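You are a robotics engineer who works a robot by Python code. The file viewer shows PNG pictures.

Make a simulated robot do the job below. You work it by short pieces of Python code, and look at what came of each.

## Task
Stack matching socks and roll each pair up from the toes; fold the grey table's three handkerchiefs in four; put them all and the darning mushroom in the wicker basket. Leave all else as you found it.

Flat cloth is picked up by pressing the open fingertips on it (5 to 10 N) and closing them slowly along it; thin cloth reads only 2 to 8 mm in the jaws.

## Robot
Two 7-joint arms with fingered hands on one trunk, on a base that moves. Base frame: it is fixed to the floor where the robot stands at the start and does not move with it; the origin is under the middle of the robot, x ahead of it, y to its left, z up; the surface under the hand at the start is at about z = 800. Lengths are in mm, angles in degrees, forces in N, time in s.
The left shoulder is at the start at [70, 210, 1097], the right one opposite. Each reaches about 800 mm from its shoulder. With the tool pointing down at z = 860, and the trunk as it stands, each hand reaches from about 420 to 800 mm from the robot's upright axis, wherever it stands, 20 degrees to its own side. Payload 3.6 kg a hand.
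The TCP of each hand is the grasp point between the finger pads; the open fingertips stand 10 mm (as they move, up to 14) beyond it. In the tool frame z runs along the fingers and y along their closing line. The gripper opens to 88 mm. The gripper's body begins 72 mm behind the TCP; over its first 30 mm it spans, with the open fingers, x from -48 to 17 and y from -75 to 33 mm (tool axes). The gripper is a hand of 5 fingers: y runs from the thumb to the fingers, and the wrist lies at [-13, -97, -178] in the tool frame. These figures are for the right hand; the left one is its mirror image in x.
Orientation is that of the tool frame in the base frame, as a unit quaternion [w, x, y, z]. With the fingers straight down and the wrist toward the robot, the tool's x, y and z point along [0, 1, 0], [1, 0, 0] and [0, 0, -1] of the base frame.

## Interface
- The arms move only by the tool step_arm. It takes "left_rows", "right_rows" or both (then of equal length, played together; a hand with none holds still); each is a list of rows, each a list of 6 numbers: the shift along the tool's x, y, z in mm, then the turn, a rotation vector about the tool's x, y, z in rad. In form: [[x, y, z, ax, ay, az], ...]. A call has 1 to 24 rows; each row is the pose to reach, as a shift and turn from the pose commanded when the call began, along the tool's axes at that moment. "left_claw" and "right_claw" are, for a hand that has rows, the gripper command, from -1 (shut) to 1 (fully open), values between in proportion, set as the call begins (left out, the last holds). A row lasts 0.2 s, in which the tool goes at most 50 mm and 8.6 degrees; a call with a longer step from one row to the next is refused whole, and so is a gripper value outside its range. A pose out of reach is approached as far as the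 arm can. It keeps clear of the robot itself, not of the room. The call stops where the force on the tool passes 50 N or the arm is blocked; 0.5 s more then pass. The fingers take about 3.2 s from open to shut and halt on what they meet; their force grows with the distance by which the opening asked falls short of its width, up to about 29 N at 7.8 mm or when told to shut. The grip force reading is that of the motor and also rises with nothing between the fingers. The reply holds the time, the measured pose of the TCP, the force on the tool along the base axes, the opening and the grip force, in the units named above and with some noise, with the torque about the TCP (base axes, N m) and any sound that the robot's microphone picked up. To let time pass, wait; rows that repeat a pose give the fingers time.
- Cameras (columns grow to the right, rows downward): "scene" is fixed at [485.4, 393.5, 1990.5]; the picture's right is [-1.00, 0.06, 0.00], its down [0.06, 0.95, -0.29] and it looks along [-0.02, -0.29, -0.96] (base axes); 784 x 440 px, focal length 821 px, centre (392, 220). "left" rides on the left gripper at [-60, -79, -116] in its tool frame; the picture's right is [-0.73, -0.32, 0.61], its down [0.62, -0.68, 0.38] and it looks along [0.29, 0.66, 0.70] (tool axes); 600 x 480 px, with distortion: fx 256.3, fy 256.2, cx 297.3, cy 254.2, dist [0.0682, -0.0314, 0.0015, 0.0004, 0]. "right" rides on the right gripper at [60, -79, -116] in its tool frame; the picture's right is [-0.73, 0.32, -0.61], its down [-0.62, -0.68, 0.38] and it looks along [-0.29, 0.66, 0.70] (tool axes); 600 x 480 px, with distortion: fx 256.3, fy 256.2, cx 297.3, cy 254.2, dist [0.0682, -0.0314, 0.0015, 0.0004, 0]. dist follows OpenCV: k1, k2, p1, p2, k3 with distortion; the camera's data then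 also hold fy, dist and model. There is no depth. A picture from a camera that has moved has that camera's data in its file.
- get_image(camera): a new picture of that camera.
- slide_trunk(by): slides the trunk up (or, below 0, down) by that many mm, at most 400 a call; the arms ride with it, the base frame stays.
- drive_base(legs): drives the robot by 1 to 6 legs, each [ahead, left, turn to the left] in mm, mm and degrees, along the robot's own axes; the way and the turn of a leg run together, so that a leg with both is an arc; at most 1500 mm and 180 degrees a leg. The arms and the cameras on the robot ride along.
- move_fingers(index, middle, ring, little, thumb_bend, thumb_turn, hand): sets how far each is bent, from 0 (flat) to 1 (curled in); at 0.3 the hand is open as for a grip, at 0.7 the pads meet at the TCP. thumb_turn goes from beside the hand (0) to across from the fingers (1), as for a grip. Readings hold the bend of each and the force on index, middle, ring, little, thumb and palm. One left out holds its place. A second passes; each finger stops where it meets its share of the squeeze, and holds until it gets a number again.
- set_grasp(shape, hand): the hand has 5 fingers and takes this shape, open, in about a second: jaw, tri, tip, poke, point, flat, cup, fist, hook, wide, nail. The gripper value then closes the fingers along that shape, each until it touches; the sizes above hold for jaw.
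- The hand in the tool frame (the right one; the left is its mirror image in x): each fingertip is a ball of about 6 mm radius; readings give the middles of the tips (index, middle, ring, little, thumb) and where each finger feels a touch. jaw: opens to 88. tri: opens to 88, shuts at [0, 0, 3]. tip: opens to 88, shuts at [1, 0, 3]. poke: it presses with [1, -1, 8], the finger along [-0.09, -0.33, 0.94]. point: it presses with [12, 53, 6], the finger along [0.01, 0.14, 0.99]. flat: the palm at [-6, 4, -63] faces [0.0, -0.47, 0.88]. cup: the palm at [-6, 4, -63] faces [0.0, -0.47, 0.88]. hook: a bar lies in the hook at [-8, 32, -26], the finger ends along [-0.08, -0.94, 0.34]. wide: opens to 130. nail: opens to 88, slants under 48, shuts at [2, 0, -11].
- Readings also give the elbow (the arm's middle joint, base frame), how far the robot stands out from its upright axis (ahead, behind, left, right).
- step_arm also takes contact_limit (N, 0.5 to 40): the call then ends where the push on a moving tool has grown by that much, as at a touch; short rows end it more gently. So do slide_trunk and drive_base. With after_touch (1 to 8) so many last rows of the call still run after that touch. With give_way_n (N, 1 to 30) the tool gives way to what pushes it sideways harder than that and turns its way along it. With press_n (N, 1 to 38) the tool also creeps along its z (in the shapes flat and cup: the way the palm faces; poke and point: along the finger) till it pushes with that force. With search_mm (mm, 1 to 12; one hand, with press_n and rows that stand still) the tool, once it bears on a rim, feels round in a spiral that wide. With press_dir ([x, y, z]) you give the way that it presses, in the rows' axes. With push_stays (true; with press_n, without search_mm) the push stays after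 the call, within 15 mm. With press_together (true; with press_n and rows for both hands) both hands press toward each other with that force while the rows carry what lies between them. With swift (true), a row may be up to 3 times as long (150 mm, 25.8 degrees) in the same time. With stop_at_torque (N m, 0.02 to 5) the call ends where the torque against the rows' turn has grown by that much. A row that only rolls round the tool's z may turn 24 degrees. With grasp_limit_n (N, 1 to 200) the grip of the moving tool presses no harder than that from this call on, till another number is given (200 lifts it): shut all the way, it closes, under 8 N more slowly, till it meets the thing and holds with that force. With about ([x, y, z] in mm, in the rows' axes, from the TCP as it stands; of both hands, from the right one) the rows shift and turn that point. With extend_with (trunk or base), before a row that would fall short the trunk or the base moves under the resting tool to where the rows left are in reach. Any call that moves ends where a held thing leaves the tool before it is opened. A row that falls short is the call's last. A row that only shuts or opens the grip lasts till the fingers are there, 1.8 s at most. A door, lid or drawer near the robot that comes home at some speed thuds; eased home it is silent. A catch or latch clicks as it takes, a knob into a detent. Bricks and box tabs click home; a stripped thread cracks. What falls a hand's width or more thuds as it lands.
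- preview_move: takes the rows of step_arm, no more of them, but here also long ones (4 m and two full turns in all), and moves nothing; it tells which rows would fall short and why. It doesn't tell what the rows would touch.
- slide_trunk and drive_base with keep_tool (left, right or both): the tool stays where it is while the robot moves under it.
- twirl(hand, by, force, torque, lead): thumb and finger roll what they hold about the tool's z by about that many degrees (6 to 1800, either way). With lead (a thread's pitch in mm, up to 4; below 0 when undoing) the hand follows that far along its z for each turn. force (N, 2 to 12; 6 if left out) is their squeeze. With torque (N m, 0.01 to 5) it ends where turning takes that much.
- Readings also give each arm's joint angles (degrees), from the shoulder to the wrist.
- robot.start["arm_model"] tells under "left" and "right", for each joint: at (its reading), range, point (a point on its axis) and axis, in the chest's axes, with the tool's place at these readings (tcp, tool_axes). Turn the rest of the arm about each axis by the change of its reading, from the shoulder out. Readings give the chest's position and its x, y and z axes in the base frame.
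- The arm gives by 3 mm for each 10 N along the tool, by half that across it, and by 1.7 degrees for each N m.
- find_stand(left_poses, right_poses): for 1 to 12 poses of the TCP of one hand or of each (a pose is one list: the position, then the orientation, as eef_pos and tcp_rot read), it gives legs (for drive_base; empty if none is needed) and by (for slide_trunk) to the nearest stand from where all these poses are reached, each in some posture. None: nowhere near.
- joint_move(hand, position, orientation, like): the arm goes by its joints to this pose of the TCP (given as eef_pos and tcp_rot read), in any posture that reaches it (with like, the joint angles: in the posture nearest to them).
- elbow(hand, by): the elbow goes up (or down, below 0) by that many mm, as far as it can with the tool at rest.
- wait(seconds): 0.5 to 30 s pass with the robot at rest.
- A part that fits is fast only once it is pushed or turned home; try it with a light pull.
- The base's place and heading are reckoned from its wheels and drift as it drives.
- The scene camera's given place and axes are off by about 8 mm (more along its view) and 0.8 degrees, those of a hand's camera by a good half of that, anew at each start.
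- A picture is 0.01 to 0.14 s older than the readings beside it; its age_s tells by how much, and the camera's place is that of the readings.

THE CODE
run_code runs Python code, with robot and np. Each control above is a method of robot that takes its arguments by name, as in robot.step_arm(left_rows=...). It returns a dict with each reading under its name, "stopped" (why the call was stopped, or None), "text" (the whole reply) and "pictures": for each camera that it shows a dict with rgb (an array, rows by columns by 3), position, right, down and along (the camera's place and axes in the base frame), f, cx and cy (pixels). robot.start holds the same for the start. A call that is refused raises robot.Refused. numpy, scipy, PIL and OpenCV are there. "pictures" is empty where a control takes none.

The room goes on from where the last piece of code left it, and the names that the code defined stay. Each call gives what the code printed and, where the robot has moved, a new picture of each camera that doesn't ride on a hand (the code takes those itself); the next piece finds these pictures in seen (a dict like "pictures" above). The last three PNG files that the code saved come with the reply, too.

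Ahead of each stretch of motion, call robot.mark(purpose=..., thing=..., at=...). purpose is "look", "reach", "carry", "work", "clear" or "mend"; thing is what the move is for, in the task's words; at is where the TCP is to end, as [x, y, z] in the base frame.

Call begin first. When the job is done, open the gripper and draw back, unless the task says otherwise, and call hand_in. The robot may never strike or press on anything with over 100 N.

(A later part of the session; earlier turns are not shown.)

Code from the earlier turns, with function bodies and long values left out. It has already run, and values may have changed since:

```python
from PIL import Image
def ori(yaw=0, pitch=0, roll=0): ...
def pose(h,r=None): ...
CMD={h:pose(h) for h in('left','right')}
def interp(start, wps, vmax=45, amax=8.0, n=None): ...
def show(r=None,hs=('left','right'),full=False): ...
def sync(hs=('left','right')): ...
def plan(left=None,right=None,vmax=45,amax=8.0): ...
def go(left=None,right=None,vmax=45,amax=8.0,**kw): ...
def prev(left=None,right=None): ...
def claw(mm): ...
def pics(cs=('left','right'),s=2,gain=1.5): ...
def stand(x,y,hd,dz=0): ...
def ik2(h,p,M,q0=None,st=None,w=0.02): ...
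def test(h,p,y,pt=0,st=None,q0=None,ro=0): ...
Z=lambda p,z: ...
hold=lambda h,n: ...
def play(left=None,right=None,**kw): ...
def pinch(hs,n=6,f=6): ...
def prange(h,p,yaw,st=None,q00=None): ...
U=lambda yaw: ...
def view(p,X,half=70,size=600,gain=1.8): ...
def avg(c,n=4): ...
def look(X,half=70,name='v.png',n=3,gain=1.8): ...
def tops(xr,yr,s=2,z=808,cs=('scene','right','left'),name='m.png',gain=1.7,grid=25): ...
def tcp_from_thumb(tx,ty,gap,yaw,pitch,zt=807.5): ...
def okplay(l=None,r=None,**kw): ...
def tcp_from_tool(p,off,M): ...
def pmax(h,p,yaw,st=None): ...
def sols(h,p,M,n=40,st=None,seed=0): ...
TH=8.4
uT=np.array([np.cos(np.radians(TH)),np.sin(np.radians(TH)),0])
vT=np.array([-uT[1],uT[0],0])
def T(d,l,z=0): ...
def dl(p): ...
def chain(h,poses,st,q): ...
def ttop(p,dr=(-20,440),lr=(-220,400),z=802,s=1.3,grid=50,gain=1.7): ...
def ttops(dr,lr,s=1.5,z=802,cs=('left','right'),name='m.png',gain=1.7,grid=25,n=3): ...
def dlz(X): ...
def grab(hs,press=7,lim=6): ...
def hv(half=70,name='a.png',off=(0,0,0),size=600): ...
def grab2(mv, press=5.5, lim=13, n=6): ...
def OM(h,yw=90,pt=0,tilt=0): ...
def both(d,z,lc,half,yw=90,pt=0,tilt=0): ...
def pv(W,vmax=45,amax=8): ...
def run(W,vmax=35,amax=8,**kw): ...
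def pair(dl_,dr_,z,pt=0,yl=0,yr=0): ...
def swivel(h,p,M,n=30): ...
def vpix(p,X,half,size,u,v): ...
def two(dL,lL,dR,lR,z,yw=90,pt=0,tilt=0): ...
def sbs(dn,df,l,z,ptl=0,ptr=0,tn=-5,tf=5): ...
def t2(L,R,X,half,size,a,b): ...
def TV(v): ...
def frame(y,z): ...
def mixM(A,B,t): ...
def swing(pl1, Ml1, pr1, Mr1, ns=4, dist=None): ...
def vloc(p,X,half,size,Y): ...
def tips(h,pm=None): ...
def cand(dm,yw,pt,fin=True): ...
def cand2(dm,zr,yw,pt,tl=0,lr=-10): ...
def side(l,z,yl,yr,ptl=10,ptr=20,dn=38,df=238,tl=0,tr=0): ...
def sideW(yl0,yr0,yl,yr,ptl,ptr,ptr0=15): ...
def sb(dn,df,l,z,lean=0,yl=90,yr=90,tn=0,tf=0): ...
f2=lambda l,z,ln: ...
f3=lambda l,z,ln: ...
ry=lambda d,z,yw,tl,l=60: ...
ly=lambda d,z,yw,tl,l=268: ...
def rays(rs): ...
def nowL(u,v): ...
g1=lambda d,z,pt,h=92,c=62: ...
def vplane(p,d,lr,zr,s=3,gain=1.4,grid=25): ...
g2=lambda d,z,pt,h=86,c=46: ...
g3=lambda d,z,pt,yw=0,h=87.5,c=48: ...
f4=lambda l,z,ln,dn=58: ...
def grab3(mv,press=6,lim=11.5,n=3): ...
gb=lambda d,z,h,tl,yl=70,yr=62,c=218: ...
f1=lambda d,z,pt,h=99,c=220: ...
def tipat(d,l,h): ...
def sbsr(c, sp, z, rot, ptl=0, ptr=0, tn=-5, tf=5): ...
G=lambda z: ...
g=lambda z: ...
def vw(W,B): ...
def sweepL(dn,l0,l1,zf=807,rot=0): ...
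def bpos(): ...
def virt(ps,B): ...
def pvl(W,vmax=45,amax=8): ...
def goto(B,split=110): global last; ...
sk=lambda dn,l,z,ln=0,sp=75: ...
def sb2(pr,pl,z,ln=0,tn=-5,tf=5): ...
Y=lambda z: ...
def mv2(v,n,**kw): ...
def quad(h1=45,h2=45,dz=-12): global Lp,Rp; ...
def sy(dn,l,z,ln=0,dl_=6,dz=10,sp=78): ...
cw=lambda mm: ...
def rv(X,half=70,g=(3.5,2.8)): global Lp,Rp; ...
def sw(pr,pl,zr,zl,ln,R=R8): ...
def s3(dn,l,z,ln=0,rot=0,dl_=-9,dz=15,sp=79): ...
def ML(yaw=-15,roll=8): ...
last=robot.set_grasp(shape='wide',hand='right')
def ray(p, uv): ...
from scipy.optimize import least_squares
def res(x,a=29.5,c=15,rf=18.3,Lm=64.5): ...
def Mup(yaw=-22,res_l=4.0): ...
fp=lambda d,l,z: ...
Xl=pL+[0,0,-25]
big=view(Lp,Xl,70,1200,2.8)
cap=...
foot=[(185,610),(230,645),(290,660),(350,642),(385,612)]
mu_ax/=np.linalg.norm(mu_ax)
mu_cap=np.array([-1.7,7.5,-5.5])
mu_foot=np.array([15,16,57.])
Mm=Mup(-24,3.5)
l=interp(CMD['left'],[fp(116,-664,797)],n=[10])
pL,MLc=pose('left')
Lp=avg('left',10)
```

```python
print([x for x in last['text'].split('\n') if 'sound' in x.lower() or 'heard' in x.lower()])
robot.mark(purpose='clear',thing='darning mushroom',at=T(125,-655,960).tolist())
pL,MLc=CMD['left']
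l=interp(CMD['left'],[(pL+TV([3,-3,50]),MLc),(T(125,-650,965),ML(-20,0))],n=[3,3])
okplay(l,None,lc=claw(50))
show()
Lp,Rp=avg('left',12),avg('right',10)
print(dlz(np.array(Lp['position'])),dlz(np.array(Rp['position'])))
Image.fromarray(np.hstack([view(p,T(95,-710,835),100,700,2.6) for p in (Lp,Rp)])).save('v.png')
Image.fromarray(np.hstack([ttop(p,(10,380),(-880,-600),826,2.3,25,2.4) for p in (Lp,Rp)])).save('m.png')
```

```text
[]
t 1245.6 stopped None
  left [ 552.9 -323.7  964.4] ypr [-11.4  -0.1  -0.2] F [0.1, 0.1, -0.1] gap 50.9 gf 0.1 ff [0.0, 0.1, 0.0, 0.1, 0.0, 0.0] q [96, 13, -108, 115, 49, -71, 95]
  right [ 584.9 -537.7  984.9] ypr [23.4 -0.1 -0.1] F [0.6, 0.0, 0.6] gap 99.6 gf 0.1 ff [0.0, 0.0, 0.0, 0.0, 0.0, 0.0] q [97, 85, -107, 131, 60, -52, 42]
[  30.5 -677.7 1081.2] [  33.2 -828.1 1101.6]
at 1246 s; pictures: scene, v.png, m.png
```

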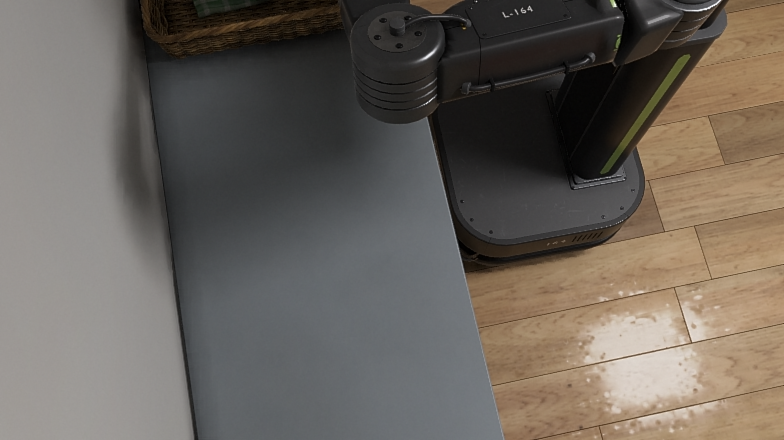

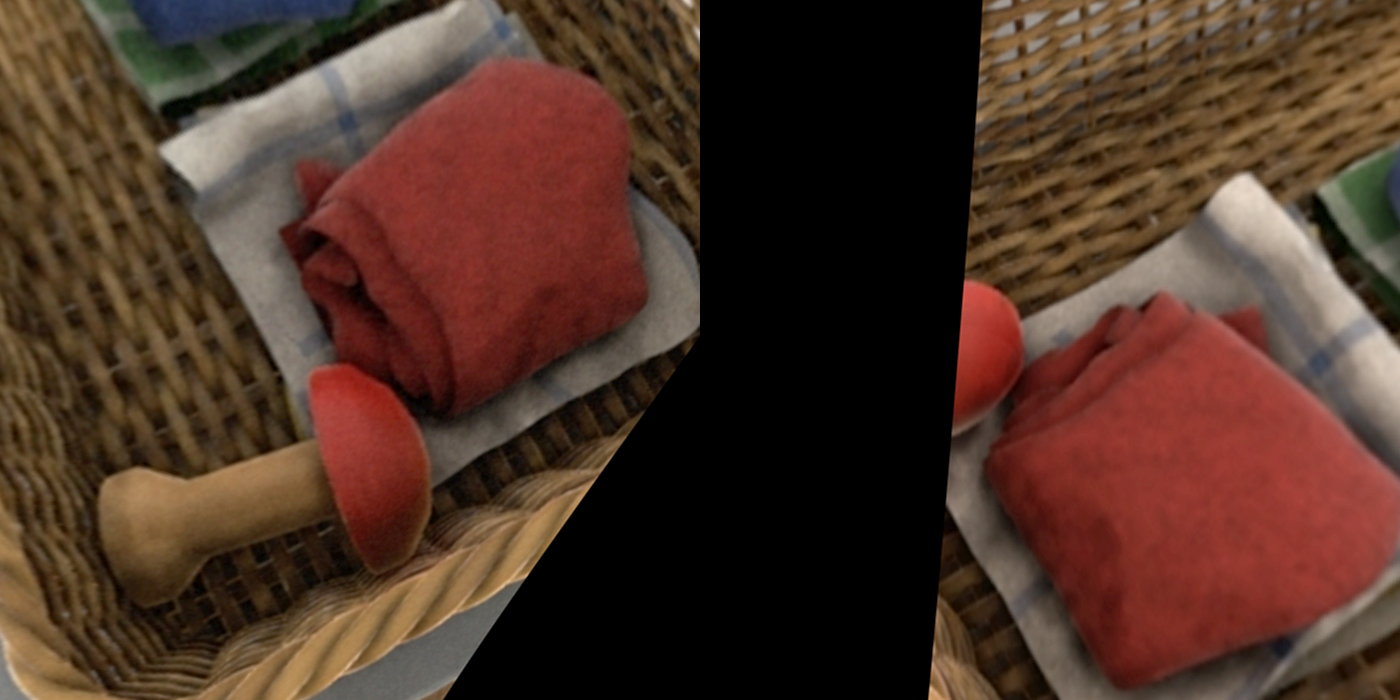

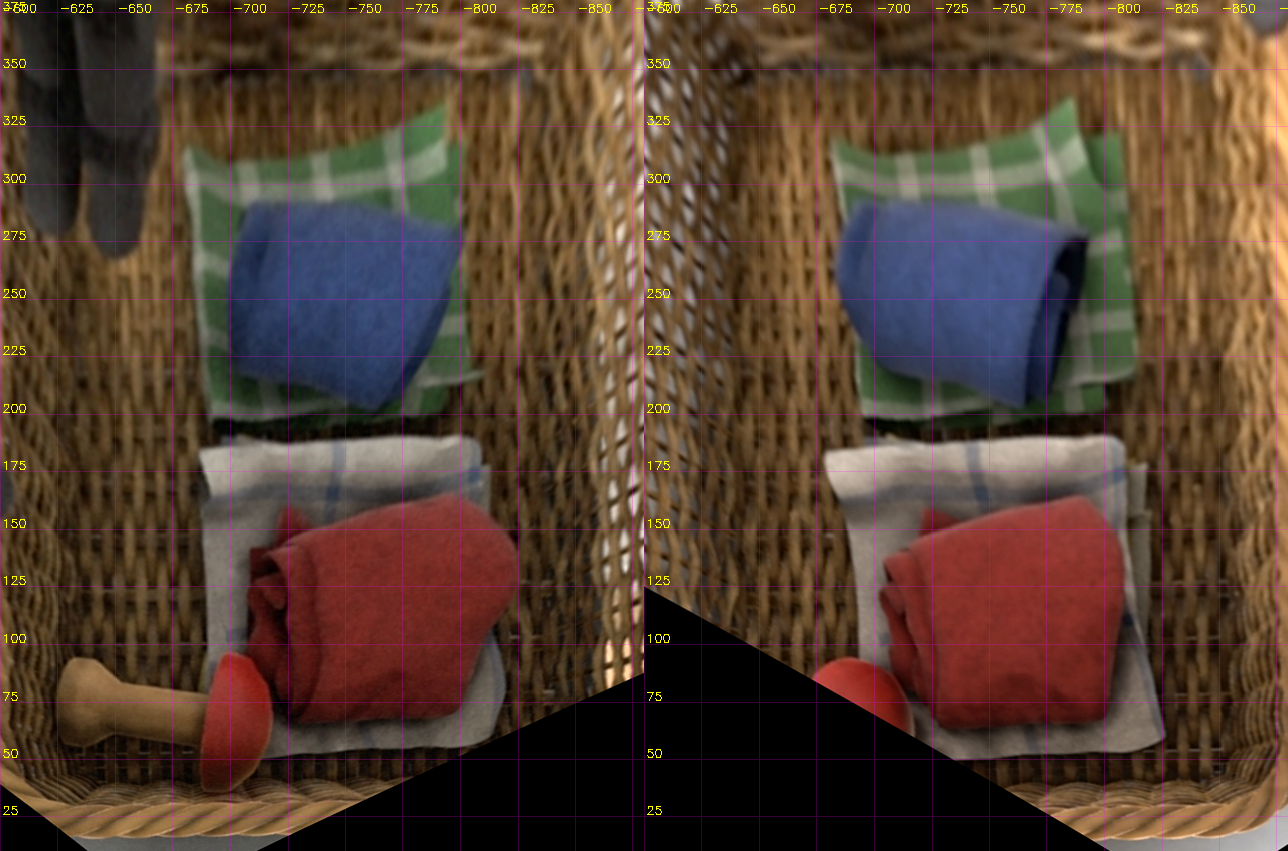

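```python
robot.mark(purpose='clear',thing='wicker basket',at=T(-75,-640,995).tolist())
W=[((T(125,-600,995),ML(-15,0)),(T(125,-830,995),ori(TH+15,0)))]
print(pvl(W))
run(W,vmax=20,lc=1,rc=1)
Lp,Rp=avg('left',12),avg('right',10)
Image.fromarray(np.hstack([ttop(p,(10,380),(-880,-600),826,2.3,25,2.4) for p in (Lp,Rp)])).save('m.png')
last=robot.drive_base(legs=[[-200,0,0]]); sync(); print(last['stopped'],np.round(bpos(),1))
show()
S1=avg('scene',6); Sst=robot.start['pictures']['scene']
a=np.vstack([Sst['rgb'][:110,100:460],S1['rgb'][:110,100:460]])
Image.fromarray(np.clip(a*1.6,0,255).astype(np.uint8)).resize((1440,880),Image.LANCZOS).save('a.png')
Lp,Rp=avg('left',8),avg('right',8)
Image.fromarray(np.hstack([view(p,T(200,-735,840),210,700,2.2) for p in (Lp,Rp)])).save('v.png')
```

```text
(2, ['every row is in reach'])
None [-5.146e+02 -5.782e+02  2.000e-01]
t 1255.0 stopped None
  left [ 346.4 -306.   996.5] ypr [-6.6 -0.2  0.2] F [-0.3, 0.0, -0.6] gap 80.9 gf 0.1 ff [0.0, 0.0, 0.1, 0.1, 0.0, 0.0] q [106, 19, -113, 122, 54, -69, 100]
  right [ 380.  -532.6  995.9] ypr [23.5 -0.1 -0.1] F [0.8, 0.1, 0.2] gap 130.0 gf 0.1 ff [0.0, 0.0, 0.0, 0.0, 0.0, 0.0] q [97, 80, -106, 134, 56, -56, 50]
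at 1261 s; pictures: scene, m.png, a.png, v.png
```

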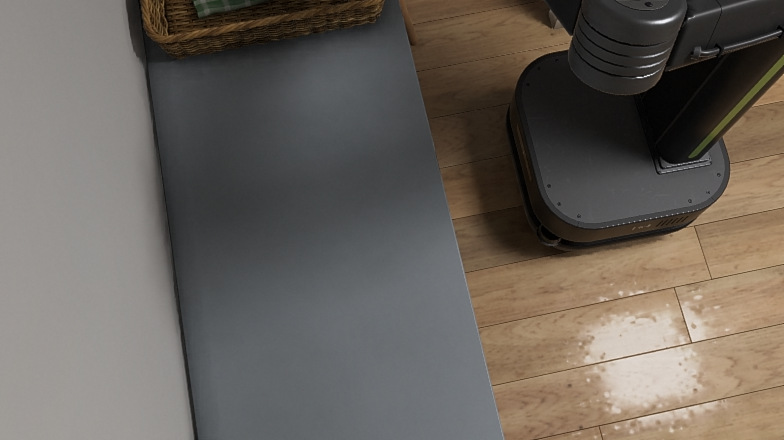

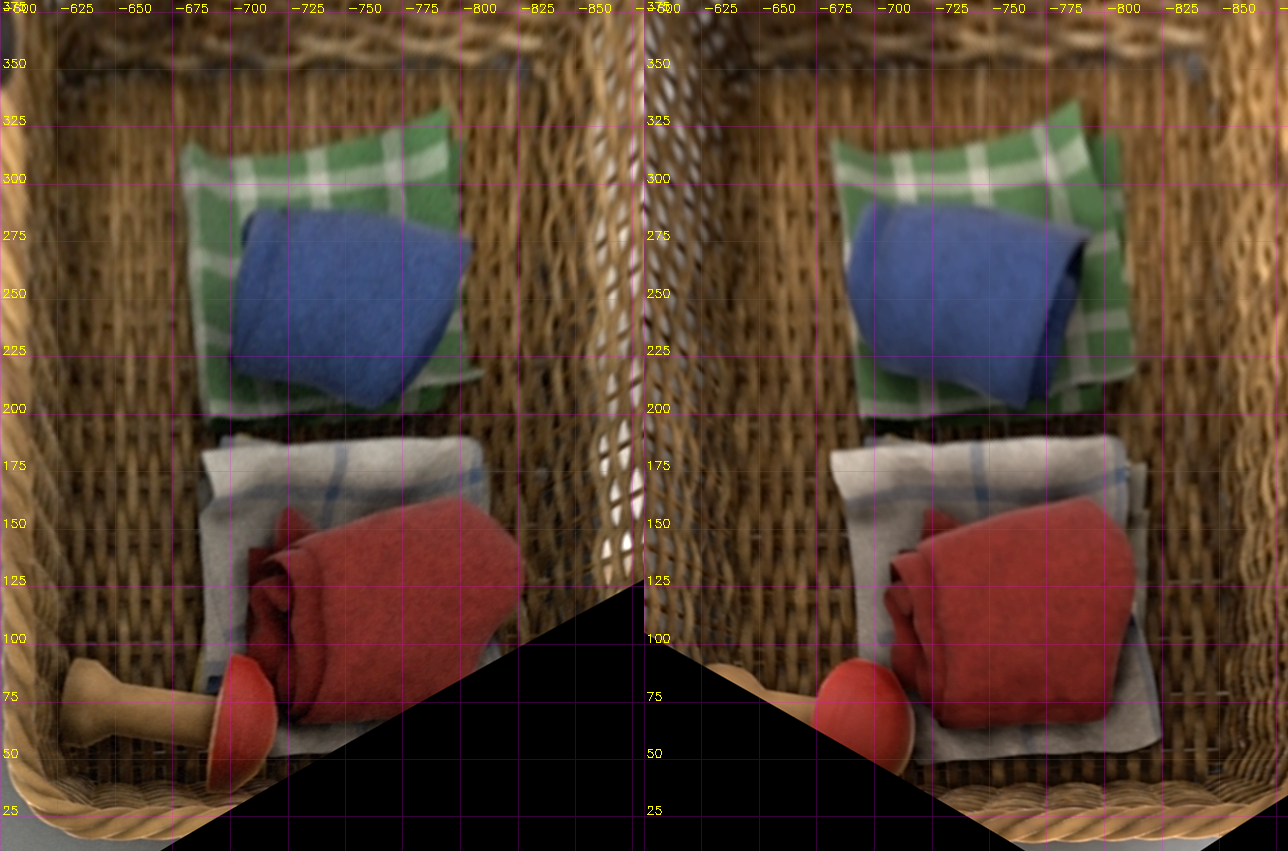

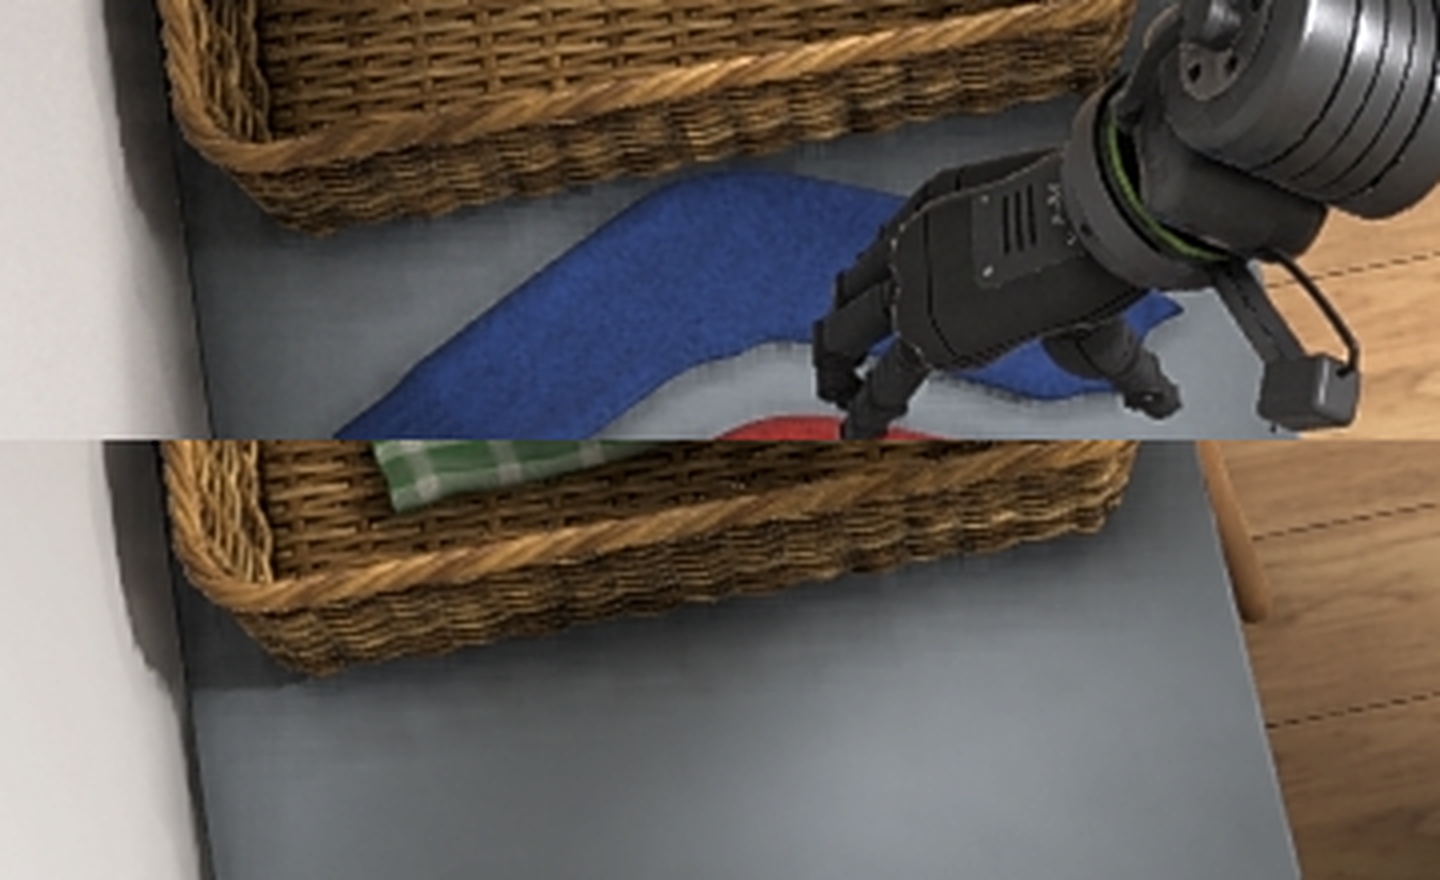

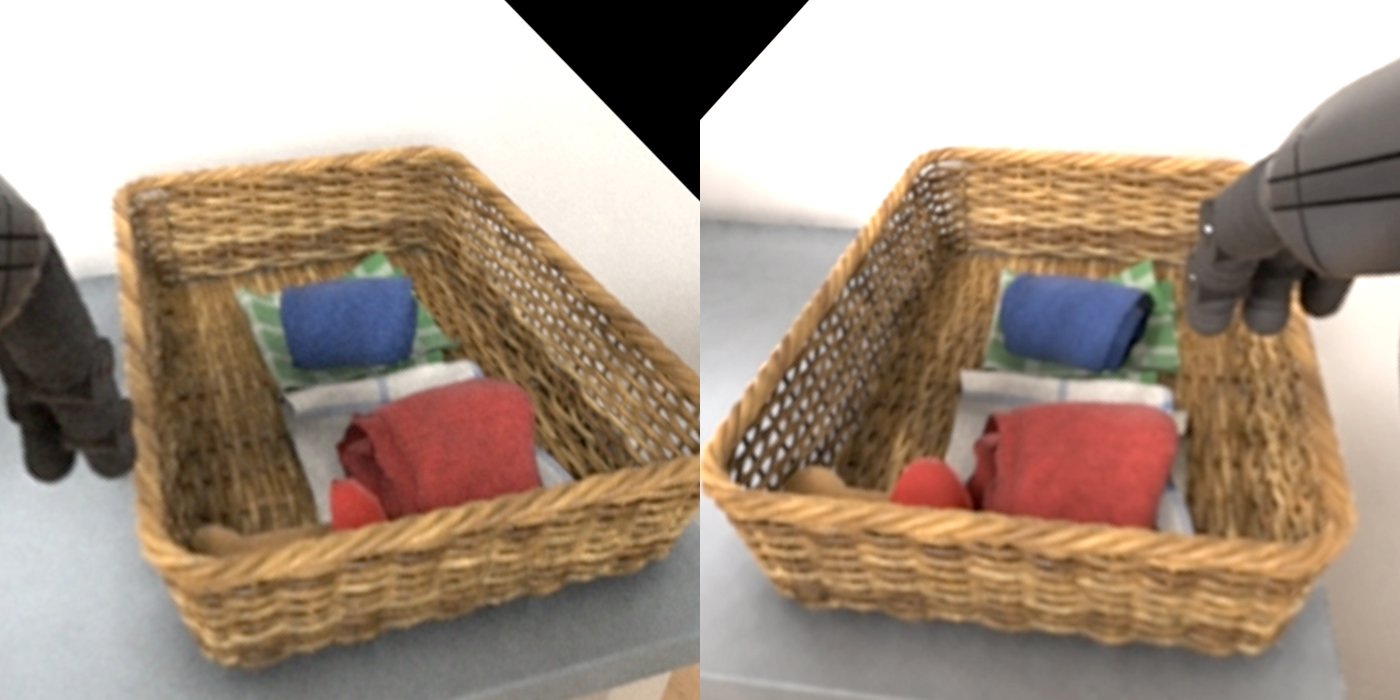

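Request:
hand_in()

```text
Handed in.
```

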